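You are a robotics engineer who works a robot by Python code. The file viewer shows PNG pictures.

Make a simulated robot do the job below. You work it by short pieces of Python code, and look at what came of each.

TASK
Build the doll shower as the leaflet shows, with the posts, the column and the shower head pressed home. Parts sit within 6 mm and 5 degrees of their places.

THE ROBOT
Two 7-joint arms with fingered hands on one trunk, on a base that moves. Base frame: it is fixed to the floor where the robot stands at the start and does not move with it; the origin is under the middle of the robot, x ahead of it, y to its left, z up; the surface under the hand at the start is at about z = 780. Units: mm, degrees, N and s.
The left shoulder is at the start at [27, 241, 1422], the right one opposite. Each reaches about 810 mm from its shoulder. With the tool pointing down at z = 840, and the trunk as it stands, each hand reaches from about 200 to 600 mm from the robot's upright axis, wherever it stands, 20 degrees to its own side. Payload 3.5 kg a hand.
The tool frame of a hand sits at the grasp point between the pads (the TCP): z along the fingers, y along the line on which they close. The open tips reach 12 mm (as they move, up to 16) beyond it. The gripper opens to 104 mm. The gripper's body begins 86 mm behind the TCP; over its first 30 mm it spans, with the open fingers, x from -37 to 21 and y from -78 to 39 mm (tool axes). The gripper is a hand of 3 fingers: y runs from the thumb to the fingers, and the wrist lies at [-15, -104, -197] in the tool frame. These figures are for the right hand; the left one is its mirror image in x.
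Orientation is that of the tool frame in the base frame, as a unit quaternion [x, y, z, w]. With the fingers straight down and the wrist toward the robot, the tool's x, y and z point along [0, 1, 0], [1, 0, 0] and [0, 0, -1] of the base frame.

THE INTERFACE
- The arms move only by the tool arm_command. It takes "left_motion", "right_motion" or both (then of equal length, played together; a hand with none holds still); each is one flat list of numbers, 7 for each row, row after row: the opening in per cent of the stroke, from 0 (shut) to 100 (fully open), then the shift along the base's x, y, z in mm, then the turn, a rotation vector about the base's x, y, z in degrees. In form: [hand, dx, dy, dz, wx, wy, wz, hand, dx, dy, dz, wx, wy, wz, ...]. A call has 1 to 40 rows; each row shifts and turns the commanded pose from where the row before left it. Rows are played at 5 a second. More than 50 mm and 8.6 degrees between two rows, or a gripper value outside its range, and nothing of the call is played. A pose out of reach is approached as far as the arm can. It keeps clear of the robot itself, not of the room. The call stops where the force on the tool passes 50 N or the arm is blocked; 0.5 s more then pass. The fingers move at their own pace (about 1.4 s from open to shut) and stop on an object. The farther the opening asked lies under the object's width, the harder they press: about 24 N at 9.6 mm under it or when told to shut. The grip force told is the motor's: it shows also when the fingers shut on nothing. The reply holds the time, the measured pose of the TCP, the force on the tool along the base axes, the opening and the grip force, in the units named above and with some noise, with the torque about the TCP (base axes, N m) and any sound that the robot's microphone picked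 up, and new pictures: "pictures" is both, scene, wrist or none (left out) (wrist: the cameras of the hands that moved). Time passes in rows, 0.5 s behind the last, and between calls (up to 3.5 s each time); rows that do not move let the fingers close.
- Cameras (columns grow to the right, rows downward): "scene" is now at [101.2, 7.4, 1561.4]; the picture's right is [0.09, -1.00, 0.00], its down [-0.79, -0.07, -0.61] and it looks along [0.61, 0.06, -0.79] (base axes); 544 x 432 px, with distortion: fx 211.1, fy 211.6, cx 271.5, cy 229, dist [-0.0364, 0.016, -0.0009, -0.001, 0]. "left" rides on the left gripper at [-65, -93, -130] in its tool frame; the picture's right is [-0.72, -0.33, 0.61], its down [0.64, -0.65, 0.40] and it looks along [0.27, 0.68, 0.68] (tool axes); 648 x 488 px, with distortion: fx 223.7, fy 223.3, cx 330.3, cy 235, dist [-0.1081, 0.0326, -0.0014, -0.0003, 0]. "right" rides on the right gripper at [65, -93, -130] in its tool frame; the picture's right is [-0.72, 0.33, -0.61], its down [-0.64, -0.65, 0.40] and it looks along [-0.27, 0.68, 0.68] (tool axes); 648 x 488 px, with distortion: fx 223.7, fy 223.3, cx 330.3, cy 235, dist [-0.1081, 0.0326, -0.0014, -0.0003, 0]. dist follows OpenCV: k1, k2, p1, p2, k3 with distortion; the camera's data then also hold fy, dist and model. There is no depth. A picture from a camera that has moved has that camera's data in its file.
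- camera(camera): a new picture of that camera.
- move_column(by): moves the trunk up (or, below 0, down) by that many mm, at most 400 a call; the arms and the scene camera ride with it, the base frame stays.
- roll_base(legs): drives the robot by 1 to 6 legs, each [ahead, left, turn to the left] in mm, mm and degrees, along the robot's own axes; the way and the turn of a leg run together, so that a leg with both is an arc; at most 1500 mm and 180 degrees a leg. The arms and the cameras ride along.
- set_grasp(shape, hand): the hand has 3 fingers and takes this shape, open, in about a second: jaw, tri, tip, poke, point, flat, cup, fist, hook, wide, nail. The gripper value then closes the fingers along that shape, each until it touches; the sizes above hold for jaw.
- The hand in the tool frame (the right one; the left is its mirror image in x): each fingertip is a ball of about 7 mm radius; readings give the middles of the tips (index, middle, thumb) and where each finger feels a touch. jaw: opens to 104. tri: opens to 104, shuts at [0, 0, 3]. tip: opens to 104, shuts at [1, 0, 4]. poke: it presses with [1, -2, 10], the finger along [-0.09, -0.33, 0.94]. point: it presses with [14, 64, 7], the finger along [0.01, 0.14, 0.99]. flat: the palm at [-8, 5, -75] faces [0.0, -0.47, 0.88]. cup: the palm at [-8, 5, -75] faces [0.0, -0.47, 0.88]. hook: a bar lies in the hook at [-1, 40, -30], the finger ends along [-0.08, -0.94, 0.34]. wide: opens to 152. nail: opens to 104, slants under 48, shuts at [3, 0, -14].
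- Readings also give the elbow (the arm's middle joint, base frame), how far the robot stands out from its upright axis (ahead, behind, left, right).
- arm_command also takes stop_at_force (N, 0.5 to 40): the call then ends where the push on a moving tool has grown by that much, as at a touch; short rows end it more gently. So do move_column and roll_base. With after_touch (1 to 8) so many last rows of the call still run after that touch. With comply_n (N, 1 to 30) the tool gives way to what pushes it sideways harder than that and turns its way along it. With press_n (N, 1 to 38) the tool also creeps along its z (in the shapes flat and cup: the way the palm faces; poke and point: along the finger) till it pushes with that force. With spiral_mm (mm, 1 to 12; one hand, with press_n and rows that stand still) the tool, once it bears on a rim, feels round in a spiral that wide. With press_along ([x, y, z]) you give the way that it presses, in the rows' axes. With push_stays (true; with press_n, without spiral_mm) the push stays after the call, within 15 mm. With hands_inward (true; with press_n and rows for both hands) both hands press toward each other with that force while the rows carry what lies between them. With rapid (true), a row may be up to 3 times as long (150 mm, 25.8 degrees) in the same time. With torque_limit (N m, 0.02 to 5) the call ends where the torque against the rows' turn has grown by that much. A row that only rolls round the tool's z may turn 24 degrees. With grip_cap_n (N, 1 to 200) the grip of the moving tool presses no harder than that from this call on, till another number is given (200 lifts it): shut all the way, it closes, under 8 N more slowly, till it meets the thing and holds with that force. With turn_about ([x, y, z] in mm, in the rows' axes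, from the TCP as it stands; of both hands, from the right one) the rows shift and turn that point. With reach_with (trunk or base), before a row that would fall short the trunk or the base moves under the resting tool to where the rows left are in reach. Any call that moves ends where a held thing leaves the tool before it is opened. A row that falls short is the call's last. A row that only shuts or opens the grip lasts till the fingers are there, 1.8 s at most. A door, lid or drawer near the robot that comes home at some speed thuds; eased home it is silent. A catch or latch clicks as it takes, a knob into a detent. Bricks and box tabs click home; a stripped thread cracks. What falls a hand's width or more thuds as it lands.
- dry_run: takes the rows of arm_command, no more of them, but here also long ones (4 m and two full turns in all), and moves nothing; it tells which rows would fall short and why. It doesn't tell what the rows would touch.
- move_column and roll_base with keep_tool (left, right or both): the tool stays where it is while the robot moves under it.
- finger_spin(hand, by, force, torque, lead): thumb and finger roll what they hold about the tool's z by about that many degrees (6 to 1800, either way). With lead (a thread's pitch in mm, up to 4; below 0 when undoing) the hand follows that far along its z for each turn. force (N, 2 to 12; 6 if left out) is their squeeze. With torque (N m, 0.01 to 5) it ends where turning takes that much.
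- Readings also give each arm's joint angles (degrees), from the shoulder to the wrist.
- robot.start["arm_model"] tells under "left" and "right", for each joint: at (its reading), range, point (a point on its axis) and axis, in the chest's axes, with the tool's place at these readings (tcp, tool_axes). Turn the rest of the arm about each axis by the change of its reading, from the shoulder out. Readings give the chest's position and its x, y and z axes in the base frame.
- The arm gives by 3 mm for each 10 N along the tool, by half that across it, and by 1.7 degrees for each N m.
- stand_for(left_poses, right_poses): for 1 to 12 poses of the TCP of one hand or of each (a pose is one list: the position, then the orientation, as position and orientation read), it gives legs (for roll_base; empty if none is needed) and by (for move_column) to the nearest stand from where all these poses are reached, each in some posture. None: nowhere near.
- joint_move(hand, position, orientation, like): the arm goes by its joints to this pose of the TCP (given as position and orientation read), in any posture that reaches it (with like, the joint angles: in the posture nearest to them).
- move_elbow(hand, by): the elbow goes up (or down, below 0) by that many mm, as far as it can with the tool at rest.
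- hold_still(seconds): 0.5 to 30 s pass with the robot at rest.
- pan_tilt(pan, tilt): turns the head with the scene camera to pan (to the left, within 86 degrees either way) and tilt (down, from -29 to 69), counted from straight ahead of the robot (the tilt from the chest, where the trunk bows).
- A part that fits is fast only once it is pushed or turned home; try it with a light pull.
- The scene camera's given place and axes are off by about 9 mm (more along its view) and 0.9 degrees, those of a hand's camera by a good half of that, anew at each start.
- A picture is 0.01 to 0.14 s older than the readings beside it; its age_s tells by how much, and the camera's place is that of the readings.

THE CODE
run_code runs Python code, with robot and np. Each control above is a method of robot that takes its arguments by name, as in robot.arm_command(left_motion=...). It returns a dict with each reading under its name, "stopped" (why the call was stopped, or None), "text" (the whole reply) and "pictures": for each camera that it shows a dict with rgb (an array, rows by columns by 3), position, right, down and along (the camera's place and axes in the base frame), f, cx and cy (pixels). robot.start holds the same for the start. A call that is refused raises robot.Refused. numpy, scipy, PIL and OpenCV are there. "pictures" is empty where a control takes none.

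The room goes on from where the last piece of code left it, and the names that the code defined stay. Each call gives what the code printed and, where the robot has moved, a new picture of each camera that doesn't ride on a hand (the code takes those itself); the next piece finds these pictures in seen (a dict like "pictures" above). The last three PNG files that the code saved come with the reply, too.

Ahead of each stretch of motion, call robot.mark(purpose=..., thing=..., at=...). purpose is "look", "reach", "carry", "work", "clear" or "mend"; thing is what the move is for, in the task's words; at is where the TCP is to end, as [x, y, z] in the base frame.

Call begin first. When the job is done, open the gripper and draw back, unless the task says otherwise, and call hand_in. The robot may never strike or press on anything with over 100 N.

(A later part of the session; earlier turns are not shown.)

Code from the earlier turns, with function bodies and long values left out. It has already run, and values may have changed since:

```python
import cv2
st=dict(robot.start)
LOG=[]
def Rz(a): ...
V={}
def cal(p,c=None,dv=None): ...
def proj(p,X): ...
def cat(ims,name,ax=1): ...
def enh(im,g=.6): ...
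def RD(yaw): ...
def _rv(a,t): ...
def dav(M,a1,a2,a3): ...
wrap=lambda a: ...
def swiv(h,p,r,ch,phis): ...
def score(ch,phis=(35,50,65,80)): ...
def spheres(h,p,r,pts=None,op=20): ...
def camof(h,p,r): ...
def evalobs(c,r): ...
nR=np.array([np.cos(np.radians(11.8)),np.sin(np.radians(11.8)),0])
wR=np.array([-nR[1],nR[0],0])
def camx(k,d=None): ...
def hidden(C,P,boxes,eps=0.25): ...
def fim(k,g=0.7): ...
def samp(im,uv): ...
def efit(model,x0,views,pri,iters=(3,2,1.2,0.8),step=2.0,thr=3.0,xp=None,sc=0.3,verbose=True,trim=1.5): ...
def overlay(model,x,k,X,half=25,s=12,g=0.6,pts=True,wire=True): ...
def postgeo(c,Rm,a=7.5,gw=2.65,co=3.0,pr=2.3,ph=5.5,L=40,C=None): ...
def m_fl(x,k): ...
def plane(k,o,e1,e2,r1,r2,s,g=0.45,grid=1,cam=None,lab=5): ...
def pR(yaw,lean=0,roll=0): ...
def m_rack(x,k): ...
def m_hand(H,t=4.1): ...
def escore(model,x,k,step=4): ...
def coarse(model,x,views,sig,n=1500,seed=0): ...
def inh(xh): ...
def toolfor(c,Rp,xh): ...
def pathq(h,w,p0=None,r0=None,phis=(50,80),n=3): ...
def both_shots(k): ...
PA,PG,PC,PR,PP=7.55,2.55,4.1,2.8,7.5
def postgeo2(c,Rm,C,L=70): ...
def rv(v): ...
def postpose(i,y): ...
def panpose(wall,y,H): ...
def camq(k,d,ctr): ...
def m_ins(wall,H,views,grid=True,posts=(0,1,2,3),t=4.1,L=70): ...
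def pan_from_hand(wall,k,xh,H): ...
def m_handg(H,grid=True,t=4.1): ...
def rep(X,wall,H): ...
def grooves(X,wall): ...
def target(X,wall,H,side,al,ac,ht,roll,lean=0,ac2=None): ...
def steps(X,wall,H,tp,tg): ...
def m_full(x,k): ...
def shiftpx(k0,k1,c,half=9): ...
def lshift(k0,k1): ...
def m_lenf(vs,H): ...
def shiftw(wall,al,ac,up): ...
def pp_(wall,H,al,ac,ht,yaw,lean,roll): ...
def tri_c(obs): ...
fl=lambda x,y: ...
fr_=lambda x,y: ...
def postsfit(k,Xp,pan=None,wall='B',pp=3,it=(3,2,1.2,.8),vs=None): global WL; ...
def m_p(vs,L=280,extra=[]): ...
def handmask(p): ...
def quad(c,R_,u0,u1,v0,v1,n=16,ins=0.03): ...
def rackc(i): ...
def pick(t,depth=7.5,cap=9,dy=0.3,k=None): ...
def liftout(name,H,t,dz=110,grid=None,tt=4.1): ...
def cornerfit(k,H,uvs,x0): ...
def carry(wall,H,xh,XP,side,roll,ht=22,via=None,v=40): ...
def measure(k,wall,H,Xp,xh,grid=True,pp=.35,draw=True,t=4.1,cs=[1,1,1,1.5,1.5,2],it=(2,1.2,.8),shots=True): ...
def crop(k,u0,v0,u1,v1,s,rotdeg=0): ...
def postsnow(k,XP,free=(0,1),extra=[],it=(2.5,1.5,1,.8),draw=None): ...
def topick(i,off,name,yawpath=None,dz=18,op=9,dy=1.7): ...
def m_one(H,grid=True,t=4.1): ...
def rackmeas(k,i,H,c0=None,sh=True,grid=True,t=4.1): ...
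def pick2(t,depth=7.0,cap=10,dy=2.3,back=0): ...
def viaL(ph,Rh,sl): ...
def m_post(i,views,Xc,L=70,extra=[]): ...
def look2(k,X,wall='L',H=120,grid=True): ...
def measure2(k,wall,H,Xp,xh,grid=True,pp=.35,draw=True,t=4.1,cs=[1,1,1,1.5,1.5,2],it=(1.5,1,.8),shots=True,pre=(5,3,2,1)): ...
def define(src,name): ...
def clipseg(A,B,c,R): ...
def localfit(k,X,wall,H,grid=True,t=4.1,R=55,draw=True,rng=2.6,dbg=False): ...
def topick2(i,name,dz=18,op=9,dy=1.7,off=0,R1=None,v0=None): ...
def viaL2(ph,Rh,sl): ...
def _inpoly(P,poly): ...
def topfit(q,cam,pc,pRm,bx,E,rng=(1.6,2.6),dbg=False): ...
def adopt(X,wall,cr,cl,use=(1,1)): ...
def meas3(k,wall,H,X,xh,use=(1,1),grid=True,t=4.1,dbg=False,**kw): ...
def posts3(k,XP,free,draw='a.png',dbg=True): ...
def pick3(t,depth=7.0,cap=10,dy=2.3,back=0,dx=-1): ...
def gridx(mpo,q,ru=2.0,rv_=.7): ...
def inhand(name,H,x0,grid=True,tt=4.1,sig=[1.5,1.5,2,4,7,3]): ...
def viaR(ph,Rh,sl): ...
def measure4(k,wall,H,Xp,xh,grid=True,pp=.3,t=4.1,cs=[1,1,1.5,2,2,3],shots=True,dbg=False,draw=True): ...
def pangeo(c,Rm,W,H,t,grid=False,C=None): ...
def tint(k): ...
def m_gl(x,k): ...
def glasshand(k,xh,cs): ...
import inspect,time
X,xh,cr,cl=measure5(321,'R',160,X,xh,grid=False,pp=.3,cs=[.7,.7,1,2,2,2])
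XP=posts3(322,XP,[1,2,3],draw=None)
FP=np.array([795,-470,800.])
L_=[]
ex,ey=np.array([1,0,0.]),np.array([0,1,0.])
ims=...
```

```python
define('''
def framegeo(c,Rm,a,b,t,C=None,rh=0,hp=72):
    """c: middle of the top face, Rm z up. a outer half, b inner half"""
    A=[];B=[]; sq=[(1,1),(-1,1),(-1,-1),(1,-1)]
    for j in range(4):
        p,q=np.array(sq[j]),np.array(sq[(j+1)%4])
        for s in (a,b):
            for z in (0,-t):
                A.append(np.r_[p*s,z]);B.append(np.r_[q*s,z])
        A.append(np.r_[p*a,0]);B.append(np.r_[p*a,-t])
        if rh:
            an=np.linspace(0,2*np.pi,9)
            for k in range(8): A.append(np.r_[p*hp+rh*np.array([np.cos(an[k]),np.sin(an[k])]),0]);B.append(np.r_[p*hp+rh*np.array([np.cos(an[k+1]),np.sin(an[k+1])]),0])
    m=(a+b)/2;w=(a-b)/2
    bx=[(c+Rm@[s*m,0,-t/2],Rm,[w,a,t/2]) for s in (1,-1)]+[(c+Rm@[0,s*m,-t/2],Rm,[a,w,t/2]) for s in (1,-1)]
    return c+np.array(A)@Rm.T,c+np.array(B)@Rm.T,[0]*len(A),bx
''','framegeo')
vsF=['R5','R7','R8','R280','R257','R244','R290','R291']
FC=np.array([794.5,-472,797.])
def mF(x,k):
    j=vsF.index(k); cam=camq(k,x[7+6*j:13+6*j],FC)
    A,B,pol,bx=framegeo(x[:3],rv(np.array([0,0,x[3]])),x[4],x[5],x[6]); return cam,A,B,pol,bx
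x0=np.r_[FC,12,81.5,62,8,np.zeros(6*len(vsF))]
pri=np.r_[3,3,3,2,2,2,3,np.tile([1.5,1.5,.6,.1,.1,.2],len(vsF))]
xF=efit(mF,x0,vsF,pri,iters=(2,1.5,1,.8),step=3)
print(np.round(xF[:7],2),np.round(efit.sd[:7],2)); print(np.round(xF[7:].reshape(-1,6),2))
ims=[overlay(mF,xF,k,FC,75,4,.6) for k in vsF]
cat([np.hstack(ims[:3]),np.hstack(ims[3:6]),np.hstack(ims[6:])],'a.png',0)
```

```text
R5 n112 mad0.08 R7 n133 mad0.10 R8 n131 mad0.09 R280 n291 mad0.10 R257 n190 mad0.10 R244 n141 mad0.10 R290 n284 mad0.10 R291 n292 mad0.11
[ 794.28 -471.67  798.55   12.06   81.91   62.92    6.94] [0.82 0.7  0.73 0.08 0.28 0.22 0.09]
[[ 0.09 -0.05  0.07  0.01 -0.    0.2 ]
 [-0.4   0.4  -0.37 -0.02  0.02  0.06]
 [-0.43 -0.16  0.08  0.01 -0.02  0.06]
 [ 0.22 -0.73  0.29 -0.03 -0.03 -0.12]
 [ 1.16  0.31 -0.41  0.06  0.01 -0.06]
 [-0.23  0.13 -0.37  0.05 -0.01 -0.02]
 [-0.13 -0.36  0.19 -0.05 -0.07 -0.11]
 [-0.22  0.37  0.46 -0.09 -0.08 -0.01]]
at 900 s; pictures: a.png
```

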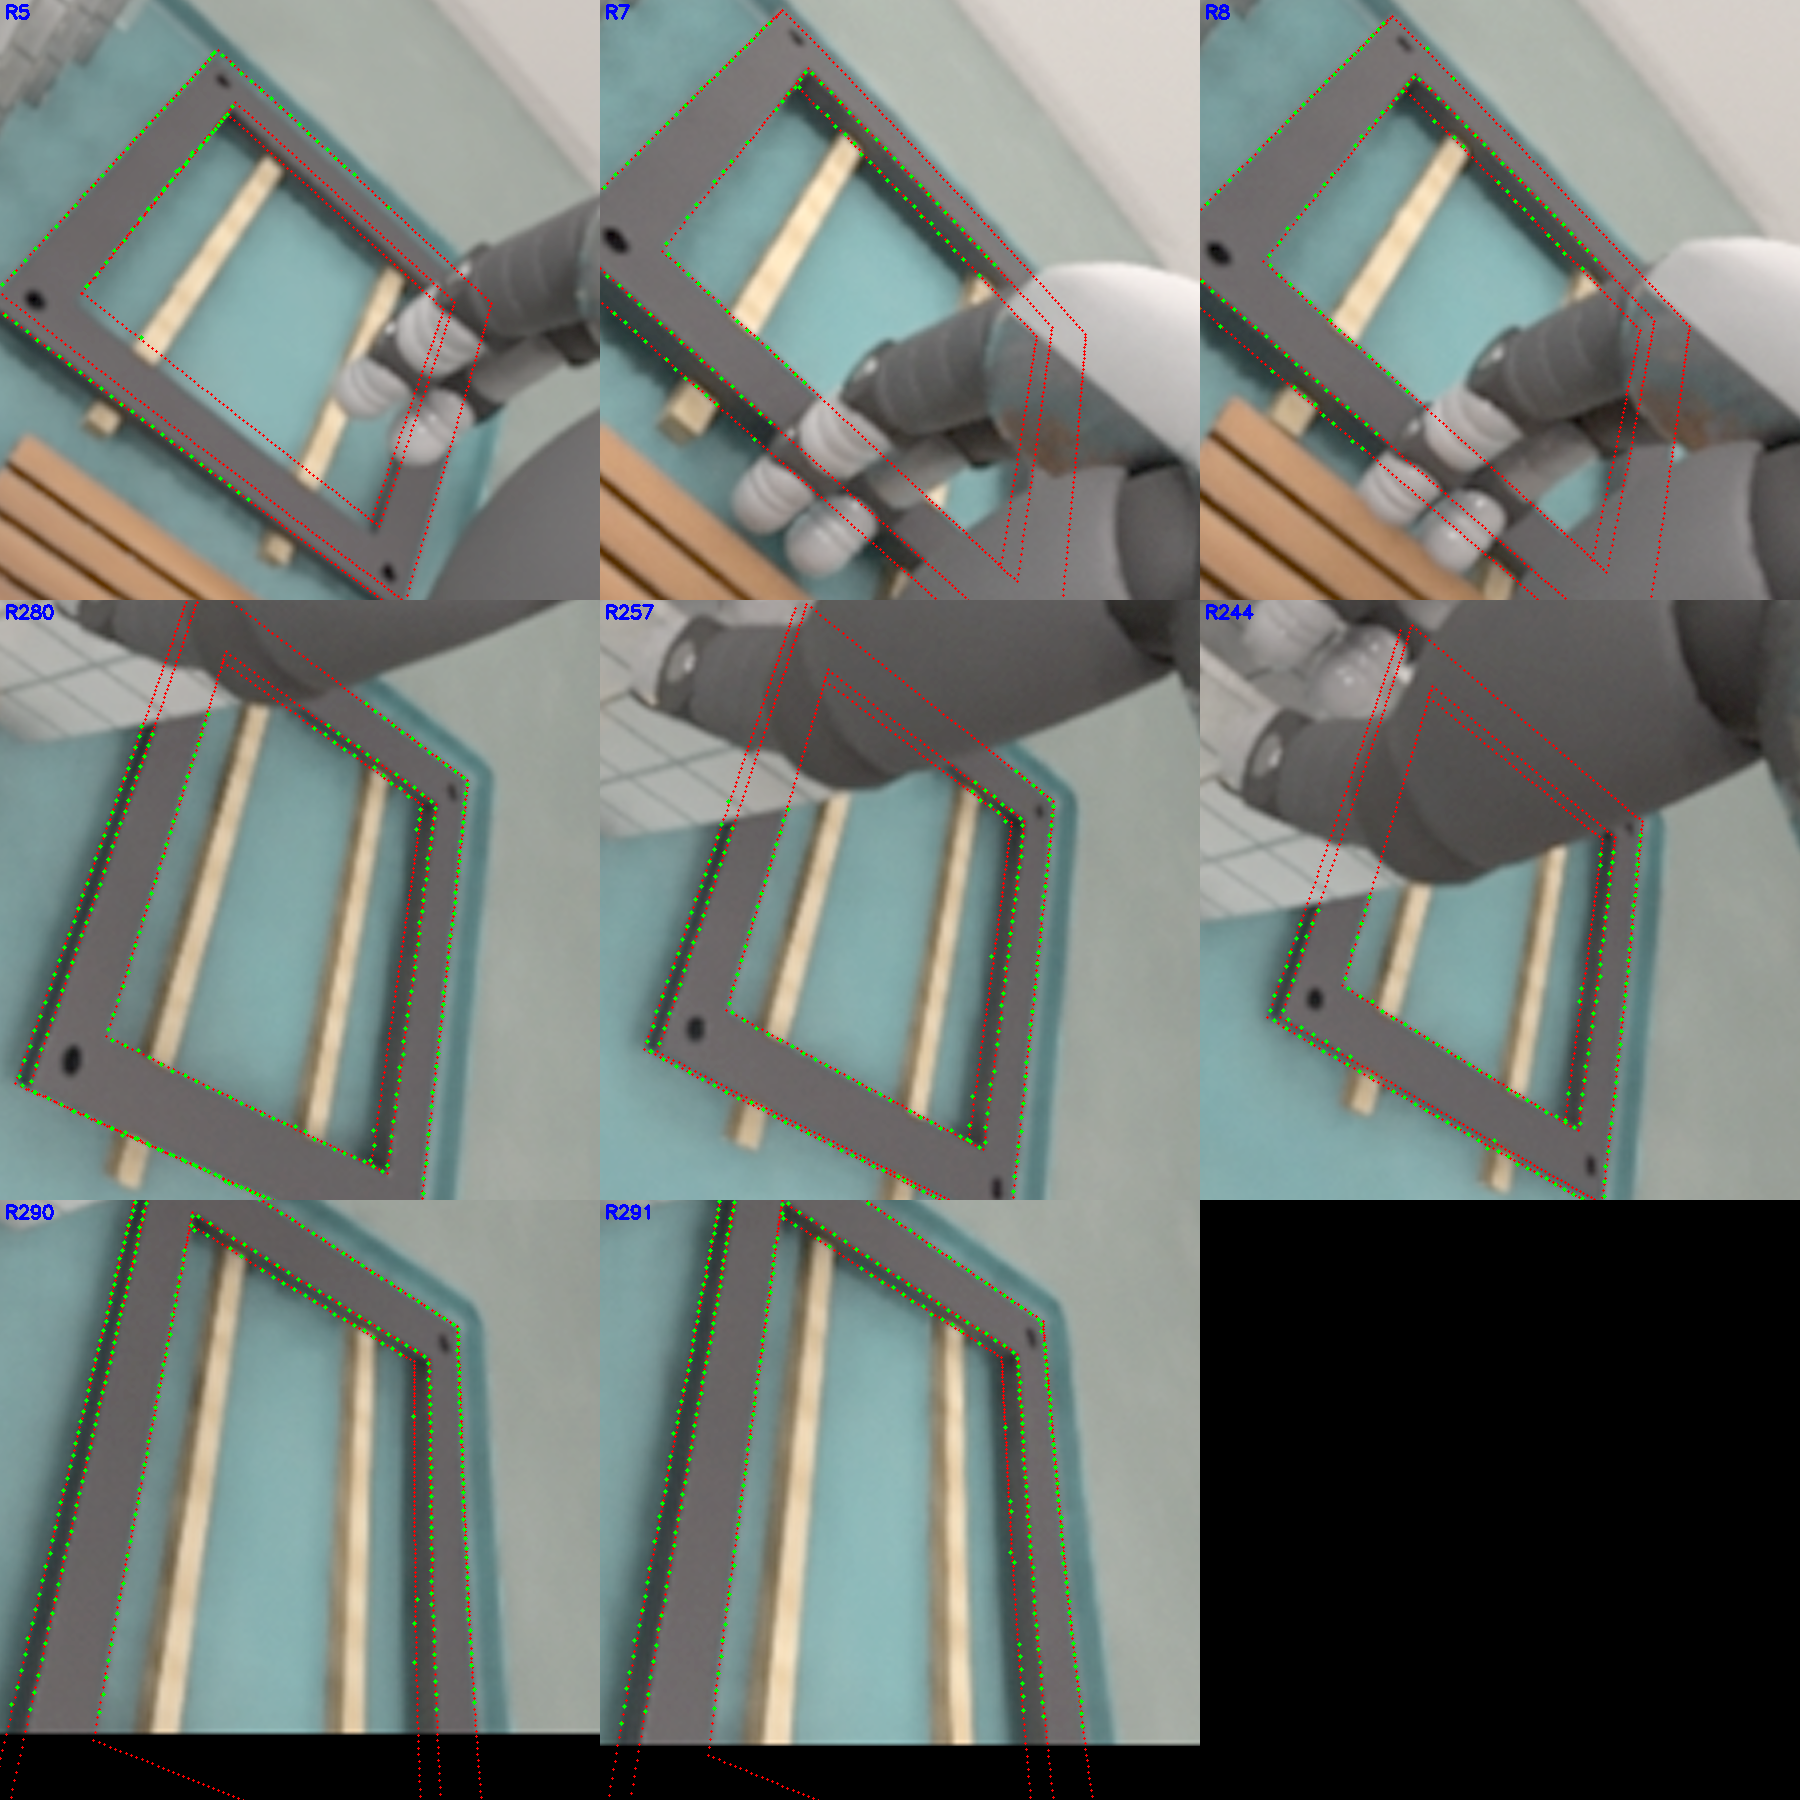

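```python
RF=rv(np.array([0,0,xF[3]])); ims=[]
for k,(su,sv) in [('R7',(-1,1)),('R8',(-1,1)),('R5',(-1,1)),('R5',(-1,-1)),('R280',(-1,1)),('R257',(-1,1))]:
    cam=mF(xF,k)[0]; o=xF[:3]+RF@[72*su,72*sv,0]
    ims.append(plane(k,o,RF[:,0],RF[:,1],(-11,11),(-11,11),22,g=.7,grid=1,cam=cam,lab=5))
    a=np.arange(-7,7.01,.1); A_,B_=np.meshgrid(a,a); P=o+A_.ravel()[:,None]*RF[:,0]+B_.ravel()[:,None]*RF[:,1]
    I=samp(fim(k),proj(cam,P)).mean(-1).reshape(A_.shape); r_=np.hypot(A_,B_); bg=np.median(I[(r_>5.5)&(r_<7)]); mn=I.min()
    out=[]
    for gam in (1,2.2):
        D=(bg**gam-I**gam)/(bg**gam-mn**gam)*(r_<6); out.append(round(2*np.sqrt(D.sum()*.01/np.pi),2))
    D=np.clip((bg-I)/(bg-mn),0,1)**2*(r_<6)
    print(k,'bg',round(bg),'min',round(mn),'dia',out,'ctr',np.round([(D*A_).sum()/D.sum(),(D*B_).sum()/D.sum()],2))
cat([np.hstack(ims[:3]),np.hstack(ims[3:])],'a.png',0)
print(PR,PP,PA,PG,PC)
print([k for k in V if k[0] not in 'RL'])
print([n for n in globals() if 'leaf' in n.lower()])
import os; print(os.listdir('.'))
```

```text
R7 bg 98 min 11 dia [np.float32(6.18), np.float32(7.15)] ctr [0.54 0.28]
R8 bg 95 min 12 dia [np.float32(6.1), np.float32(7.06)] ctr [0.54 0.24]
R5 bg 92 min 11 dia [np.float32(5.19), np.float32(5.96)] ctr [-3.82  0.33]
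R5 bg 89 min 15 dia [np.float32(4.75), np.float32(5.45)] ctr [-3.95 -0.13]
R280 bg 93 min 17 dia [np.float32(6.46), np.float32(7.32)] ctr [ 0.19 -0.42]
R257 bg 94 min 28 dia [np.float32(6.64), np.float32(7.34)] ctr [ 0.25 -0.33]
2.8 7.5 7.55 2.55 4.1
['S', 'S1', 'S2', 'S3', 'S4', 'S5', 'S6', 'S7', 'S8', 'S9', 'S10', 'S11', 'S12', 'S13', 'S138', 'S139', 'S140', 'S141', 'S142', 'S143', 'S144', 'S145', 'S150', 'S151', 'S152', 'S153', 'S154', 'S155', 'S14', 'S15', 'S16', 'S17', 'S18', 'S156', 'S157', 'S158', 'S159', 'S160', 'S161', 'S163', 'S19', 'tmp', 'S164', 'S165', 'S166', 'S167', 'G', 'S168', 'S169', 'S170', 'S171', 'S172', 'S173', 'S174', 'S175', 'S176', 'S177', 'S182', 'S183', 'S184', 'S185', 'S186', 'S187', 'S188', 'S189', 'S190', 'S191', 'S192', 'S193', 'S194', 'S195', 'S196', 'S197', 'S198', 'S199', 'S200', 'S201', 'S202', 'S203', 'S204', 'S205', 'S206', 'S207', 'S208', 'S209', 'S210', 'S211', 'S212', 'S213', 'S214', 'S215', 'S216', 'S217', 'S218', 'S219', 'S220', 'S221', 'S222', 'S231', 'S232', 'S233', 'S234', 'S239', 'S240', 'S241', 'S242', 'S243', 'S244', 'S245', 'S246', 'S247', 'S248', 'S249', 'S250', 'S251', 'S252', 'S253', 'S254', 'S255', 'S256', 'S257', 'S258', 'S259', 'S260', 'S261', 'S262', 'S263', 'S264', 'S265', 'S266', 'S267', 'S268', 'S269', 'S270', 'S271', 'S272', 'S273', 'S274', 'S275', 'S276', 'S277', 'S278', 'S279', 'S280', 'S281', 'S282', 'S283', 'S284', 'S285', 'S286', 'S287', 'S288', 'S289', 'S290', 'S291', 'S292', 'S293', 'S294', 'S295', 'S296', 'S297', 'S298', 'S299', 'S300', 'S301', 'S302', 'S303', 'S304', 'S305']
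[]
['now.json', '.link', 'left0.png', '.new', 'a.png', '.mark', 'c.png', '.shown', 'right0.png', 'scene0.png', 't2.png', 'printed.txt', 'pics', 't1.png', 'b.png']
at 900 s; pictures: a.png
```

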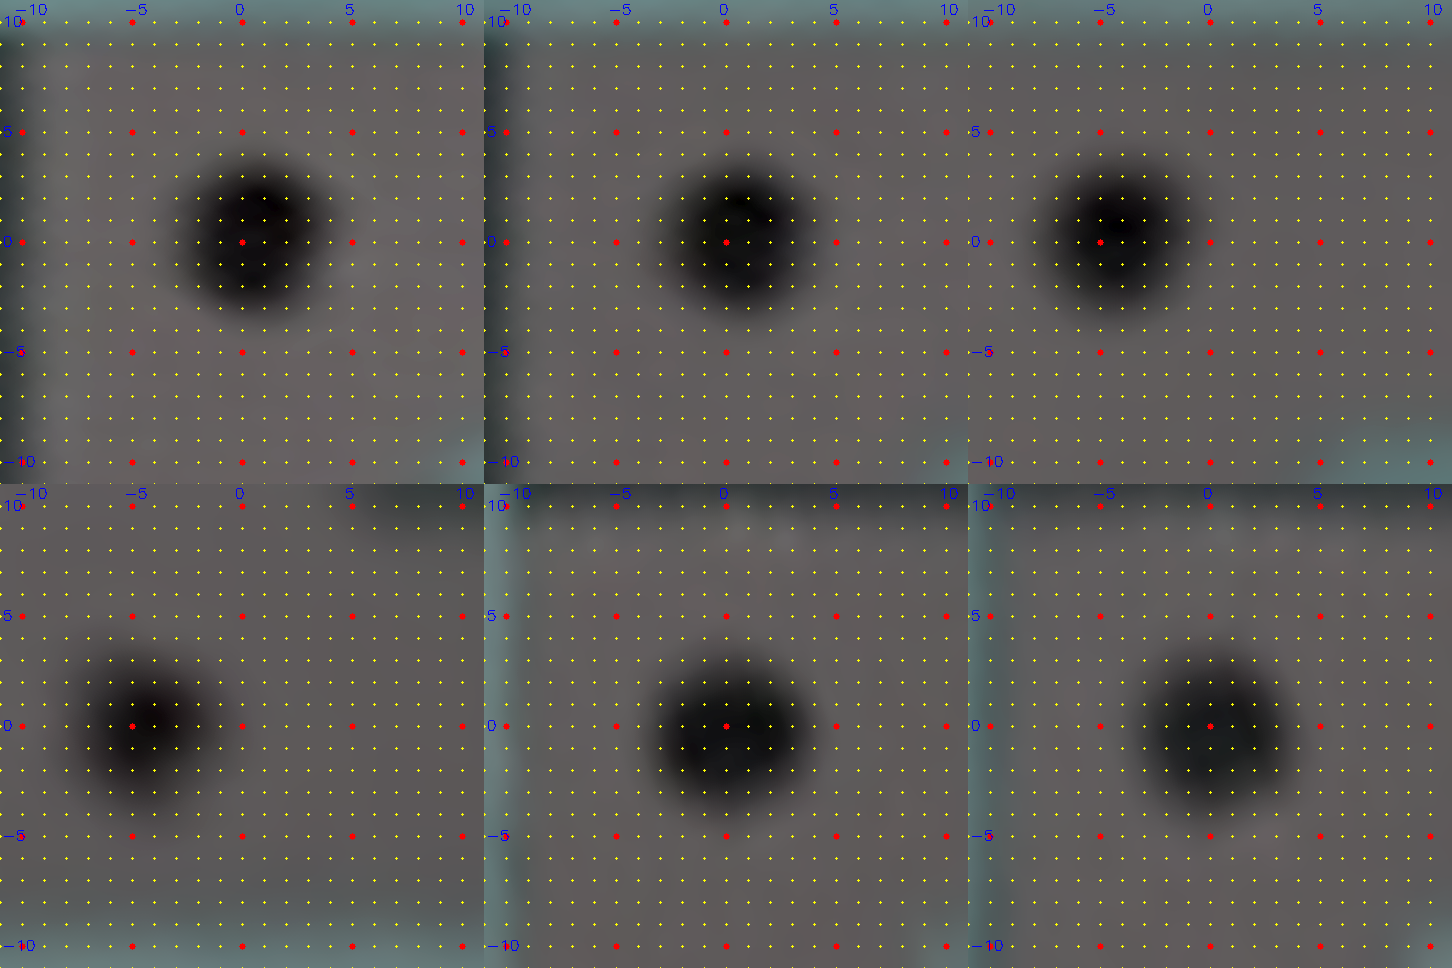

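```python
import types
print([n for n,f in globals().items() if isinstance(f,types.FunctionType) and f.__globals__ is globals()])
print({k:v for k,v in st.items() if k not in('pictures','text')})
FC=np.array([794.5,-471.7,797.5]); FY=12.06
def qq(p,R): return list(map(float,np.r_[p,R.as_quat()]))
gR=FC+Rz(FY).apply([0,-72.4,0]); gL=FC+Rz(FY).apply([0,72.4,0])
print(robot.stand_for(right_poses=[qq(gR,RD(FY+90)),qq(gR+[0,0,80],RD(FY+90))],left_poses=[qq(gL,RD(FY-90)),qq(gL+[0,0,80],RD(FY-90))]))
for h in ('left','right'):
    print(h,[(j['at'],j['range']) for j in robot.start['arm_model'][h]['joints']] if 'joints' in robot.start['arm_model'][h] else robot.start['arm_model'][h])
```

```text
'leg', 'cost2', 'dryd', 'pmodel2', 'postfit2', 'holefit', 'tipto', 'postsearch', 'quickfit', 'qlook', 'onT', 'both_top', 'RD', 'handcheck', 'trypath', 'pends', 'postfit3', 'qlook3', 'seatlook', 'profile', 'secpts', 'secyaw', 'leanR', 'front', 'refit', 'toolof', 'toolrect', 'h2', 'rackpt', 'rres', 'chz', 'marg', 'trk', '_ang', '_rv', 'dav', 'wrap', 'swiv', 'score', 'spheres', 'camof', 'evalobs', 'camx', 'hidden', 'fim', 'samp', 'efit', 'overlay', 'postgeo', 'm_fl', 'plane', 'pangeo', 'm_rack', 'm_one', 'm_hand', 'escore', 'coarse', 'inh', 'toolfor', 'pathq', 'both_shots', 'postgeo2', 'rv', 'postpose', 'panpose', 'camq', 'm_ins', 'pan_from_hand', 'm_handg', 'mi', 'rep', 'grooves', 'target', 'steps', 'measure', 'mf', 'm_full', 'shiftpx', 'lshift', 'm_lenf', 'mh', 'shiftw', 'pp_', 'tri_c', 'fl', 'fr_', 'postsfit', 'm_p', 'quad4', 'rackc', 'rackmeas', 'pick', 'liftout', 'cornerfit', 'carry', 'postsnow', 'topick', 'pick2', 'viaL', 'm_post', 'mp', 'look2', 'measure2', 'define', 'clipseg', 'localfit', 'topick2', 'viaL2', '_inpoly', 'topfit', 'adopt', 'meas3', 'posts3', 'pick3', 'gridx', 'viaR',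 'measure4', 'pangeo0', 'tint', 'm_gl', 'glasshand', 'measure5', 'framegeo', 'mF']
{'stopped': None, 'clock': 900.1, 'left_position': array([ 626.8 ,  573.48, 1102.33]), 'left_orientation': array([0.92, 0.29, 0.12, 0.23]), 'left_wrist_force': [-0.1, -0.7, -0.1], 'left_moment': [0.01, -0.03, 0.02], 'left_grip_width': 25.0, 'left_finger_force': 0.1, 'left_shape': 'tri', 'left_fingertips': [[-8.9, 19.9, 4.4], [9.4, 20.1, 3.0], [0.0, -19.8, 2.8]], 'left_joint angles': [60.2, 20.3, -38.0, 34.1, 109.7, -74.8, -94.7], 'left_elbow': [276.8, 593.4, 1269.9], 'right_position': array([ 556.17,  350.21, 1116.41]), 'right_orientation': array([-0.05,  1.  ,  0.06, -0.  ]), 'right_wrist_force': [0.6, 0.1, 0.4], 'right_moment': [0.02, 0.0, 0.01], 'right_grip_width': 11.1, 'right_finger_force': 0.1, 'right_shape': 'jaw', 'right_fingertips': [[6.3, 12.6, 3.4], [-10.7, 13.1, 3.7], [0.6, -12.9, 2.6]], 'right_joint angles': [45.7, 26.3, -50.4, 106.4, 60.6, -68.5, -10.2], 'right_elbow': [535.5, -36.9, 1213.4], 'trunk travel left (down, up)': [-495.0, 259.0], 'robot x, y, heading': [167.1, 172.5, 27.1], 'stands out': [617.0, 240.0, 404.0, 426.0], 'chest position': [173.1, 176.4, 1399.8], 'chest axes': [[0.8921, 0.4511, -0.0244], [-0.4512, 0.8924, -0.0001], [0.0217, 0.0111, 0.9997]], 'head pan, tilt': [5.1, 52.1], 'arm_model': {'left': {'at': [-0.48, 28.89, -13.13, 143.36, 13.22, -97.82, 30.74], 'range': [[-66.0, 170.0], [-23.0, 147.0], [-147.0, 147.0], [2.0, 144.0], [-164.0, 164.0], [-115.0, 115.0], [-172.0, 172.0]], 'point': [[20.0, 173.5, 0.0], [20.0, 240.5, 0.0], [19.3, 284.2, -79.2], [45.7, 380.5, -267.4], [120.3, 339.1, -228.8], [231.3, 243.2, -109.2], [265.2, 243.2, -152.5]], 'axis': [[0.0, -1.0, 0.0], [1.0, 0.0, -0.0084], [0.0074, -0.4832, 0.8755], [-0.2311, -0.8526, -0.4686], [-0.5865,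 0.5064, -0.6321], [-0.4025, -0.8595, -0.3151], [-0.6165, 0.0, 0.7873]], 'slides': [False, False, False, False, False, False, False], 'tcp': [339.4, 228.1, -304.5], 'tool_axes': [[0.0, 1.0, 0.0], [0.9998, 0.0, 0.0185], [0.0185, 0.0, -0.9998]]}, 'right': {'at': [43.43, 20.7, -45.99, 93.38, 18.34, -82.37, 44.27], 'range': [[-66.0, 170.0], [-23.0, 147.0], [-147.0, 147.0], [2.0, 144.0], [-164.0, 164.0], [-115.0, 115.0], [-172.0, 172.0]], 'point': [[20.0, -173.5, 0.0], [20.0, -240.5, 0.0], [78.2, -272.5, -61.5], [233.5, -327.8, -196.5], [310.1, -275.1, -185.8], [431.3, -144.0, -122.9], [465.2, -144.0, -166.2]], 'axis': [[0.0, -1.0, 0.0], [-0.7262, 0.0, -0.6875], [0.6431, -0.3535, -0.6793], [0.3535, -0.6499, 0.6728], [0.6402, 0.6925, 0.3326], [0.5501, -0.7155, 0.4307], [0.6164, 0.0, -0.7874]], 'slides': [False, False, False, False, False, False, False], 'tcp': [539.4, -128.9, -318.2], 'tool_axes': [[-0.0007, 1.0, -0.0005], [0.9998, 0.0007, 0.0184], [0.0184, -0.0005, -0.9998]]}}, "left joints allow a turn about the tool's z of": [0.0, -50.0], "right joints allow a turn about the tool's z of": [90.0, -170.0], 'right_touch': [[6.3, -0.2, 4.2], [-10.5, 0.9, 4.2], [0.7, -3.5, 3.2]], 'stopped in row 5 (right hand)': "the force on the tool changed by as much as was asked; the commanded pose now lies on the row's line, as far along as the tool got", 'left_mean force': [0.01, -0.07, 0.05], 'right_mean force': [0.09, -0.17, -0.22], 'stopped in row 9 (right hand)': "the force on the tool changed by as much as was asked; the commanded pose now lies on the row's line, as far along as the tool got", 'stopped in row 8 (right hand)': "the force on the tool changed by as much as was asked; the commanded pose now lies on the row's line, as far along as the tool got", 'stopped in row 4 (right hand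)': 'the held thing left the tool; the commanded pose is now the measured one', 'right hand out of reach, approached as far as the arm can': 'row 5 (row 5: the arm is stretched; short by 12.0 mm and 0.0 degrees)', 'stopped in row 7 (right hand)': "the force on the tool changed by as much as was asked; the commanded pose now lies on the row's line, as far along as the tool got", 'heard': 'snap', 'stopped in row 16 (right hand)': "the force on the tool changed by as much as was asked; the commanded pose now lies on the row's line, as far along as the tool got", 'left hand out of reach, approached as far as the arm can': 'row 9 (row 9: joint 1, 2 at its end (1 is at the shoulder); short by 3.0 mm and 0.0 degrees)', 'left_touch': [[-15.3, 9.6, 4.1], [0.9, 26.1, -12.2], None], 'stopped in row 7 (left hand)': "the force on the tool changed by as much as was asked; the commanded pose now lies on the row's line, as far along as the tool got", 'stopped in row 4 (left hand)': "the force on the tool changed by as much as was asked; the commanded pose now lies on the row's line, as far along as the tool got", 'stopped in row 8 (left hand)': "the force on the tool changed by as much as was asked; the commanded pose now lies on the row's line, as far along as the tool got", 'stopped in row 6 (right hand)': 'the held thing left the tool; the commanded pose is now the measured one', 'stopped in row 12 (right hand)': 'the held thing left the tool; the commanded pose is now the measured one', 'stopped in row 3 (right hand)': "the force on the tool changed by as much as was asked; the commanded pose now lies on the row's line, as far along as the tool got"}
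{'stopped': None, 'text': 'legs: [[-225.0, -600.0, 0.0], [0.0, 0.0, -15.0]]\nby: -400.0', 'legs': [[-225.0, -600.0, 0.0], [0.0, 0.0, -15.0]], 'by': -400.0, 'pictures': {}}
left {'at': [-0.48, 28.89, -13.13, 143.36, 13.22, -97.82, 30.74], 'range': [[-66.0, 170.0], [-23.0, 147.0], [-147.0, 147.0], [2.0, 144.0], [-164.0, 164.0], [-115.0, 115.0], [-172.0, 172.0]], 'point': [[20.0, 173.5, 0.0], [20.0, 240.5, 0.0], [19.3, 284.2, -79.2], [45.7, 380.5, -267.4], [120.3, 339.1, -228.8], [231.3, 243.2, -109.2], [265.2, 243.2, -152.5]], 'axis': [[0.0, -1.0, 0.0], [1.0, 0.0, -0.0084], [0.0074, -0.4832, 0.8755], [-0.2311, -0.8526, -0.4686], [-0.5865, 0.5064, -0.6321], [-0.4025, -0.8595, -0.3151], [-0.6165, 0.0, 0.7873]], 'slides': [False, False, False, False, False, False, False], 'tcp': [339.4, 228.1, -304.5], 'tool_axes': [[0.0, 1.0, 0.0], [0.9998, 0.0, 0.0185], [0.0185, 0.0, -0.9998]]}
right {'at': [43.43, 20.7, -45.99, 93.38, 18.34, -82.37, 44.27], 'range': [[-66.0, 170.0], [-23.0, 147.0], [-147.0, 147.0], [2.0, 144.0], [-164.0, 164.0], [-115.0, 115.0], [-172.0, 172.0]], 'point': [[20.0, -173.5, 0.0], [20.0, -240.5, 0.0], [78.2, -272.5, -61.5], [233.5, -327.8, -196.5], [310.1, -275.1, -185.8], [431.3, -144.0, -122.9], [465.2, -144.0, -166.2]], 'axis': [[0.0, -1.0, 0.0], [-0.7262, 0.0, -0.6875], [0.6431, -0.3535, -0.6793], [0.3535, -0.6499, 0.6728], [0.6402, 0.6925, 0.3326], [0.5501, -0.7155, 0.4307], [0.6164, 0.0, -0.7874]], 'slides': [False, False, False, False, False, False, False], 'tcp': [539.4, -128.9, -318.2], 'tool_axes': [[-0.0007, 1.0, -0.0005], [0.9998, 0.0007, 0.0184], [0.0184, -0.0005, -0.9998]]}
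at 900 s; pictures: scene
```

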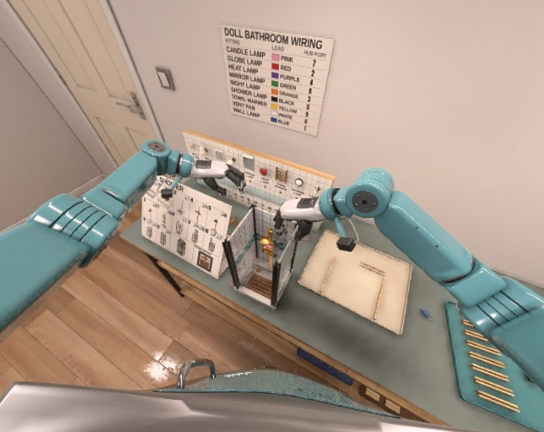

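```python
seenb=[]
for l in LOG:
    b=l.get('robot x, y, heading')
    if b is not None:
        e=(tuple(np.round(b).astype(int).tolist()),int(round(l['chest position'][2]/10)*10))
        if not seenb or np.abs(np.r_[e[0],e[1]/3]-np.r_[seenb[-1][0],seenb[-1][1]/3]).max()>6: seenb.append(e); print(e,l.get('stands out'),l['chest position'],np.round(np.degrees(np.arcsin(-l['chest axes'][0][2])),1))
V['S322']=dict(seen['scene']); V['S322']['cam']='scene'; V['S322']['name']='S322'
ims=[plane(k,np.array([0,0,780.]),-ey,ex,(-900,900),(100,1100),1,g=.9,grid=50,lab=100) for k in ['S','S4']]
cat(ims,'a.png',0)
```

```text
((38, 469, 0), 1420) [616.0, 240.0, 447.0, 403.0] [46.6, 468.1, 1422.9] 1.1
((168, -167, 0), 1420) [555.0, 253.0, 512.0, 560.0] [172.1, -167.9, 1423.6] 1.0
((168, -167, 0), 1210) [556.0, 243.0, 499.0, 573.0] [212.4, -170.2, 1206.9] 7.3
((169, 326, 0), 1210) [442.0, 243.0, 500.0, 297.0] [211.1, 328.6, 1206.9] 7.3
((160, 327, 0), 1210) [445.0, 243.0, 499.0, 294.0] [211.9, 326.0, 1205.9] 7.3
((168, 330, 18), 1210) [646.0, 243.0, 499.0, 546.0] [208.6, 340.4, 1205.6] 7.3
((166, 128, -15), 1200) [475.0, 240.0, 607.0, 598.0] [211.6, 116.3, 1204.0] 7.4
((171, 55, -5), 1200) [704.0, 240.0, 374.0, 598.0] [214.3, 51.0, 1203.6] 7.4
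((162, 150, 8), 1210) [533.0, 240.0, 546.0, 598.0] [212.0, 156.9, 1205.6] 7.4
((174, 298, 14), 1210) [595.0, 240.0, 546.0, 454.0] [214.7, 312.0, 1207.1] 7.3
((170, 300, 14), 1310) [455.0, 240.0, 549.0, 590.0] [193.6, 304.6, 1307.6] 3.5
((170, 300, 14), 1400) [440.0, 240.0, 534.0, 330.0] [179.5, 303.1, 1399.7] 1.4
((167, 173, 27), 1400) [439.0, 240.0, 533.0, 331.0] [173.3, 174.3, 1400.0] 1.4
at 900 s; pictures: a.png
```

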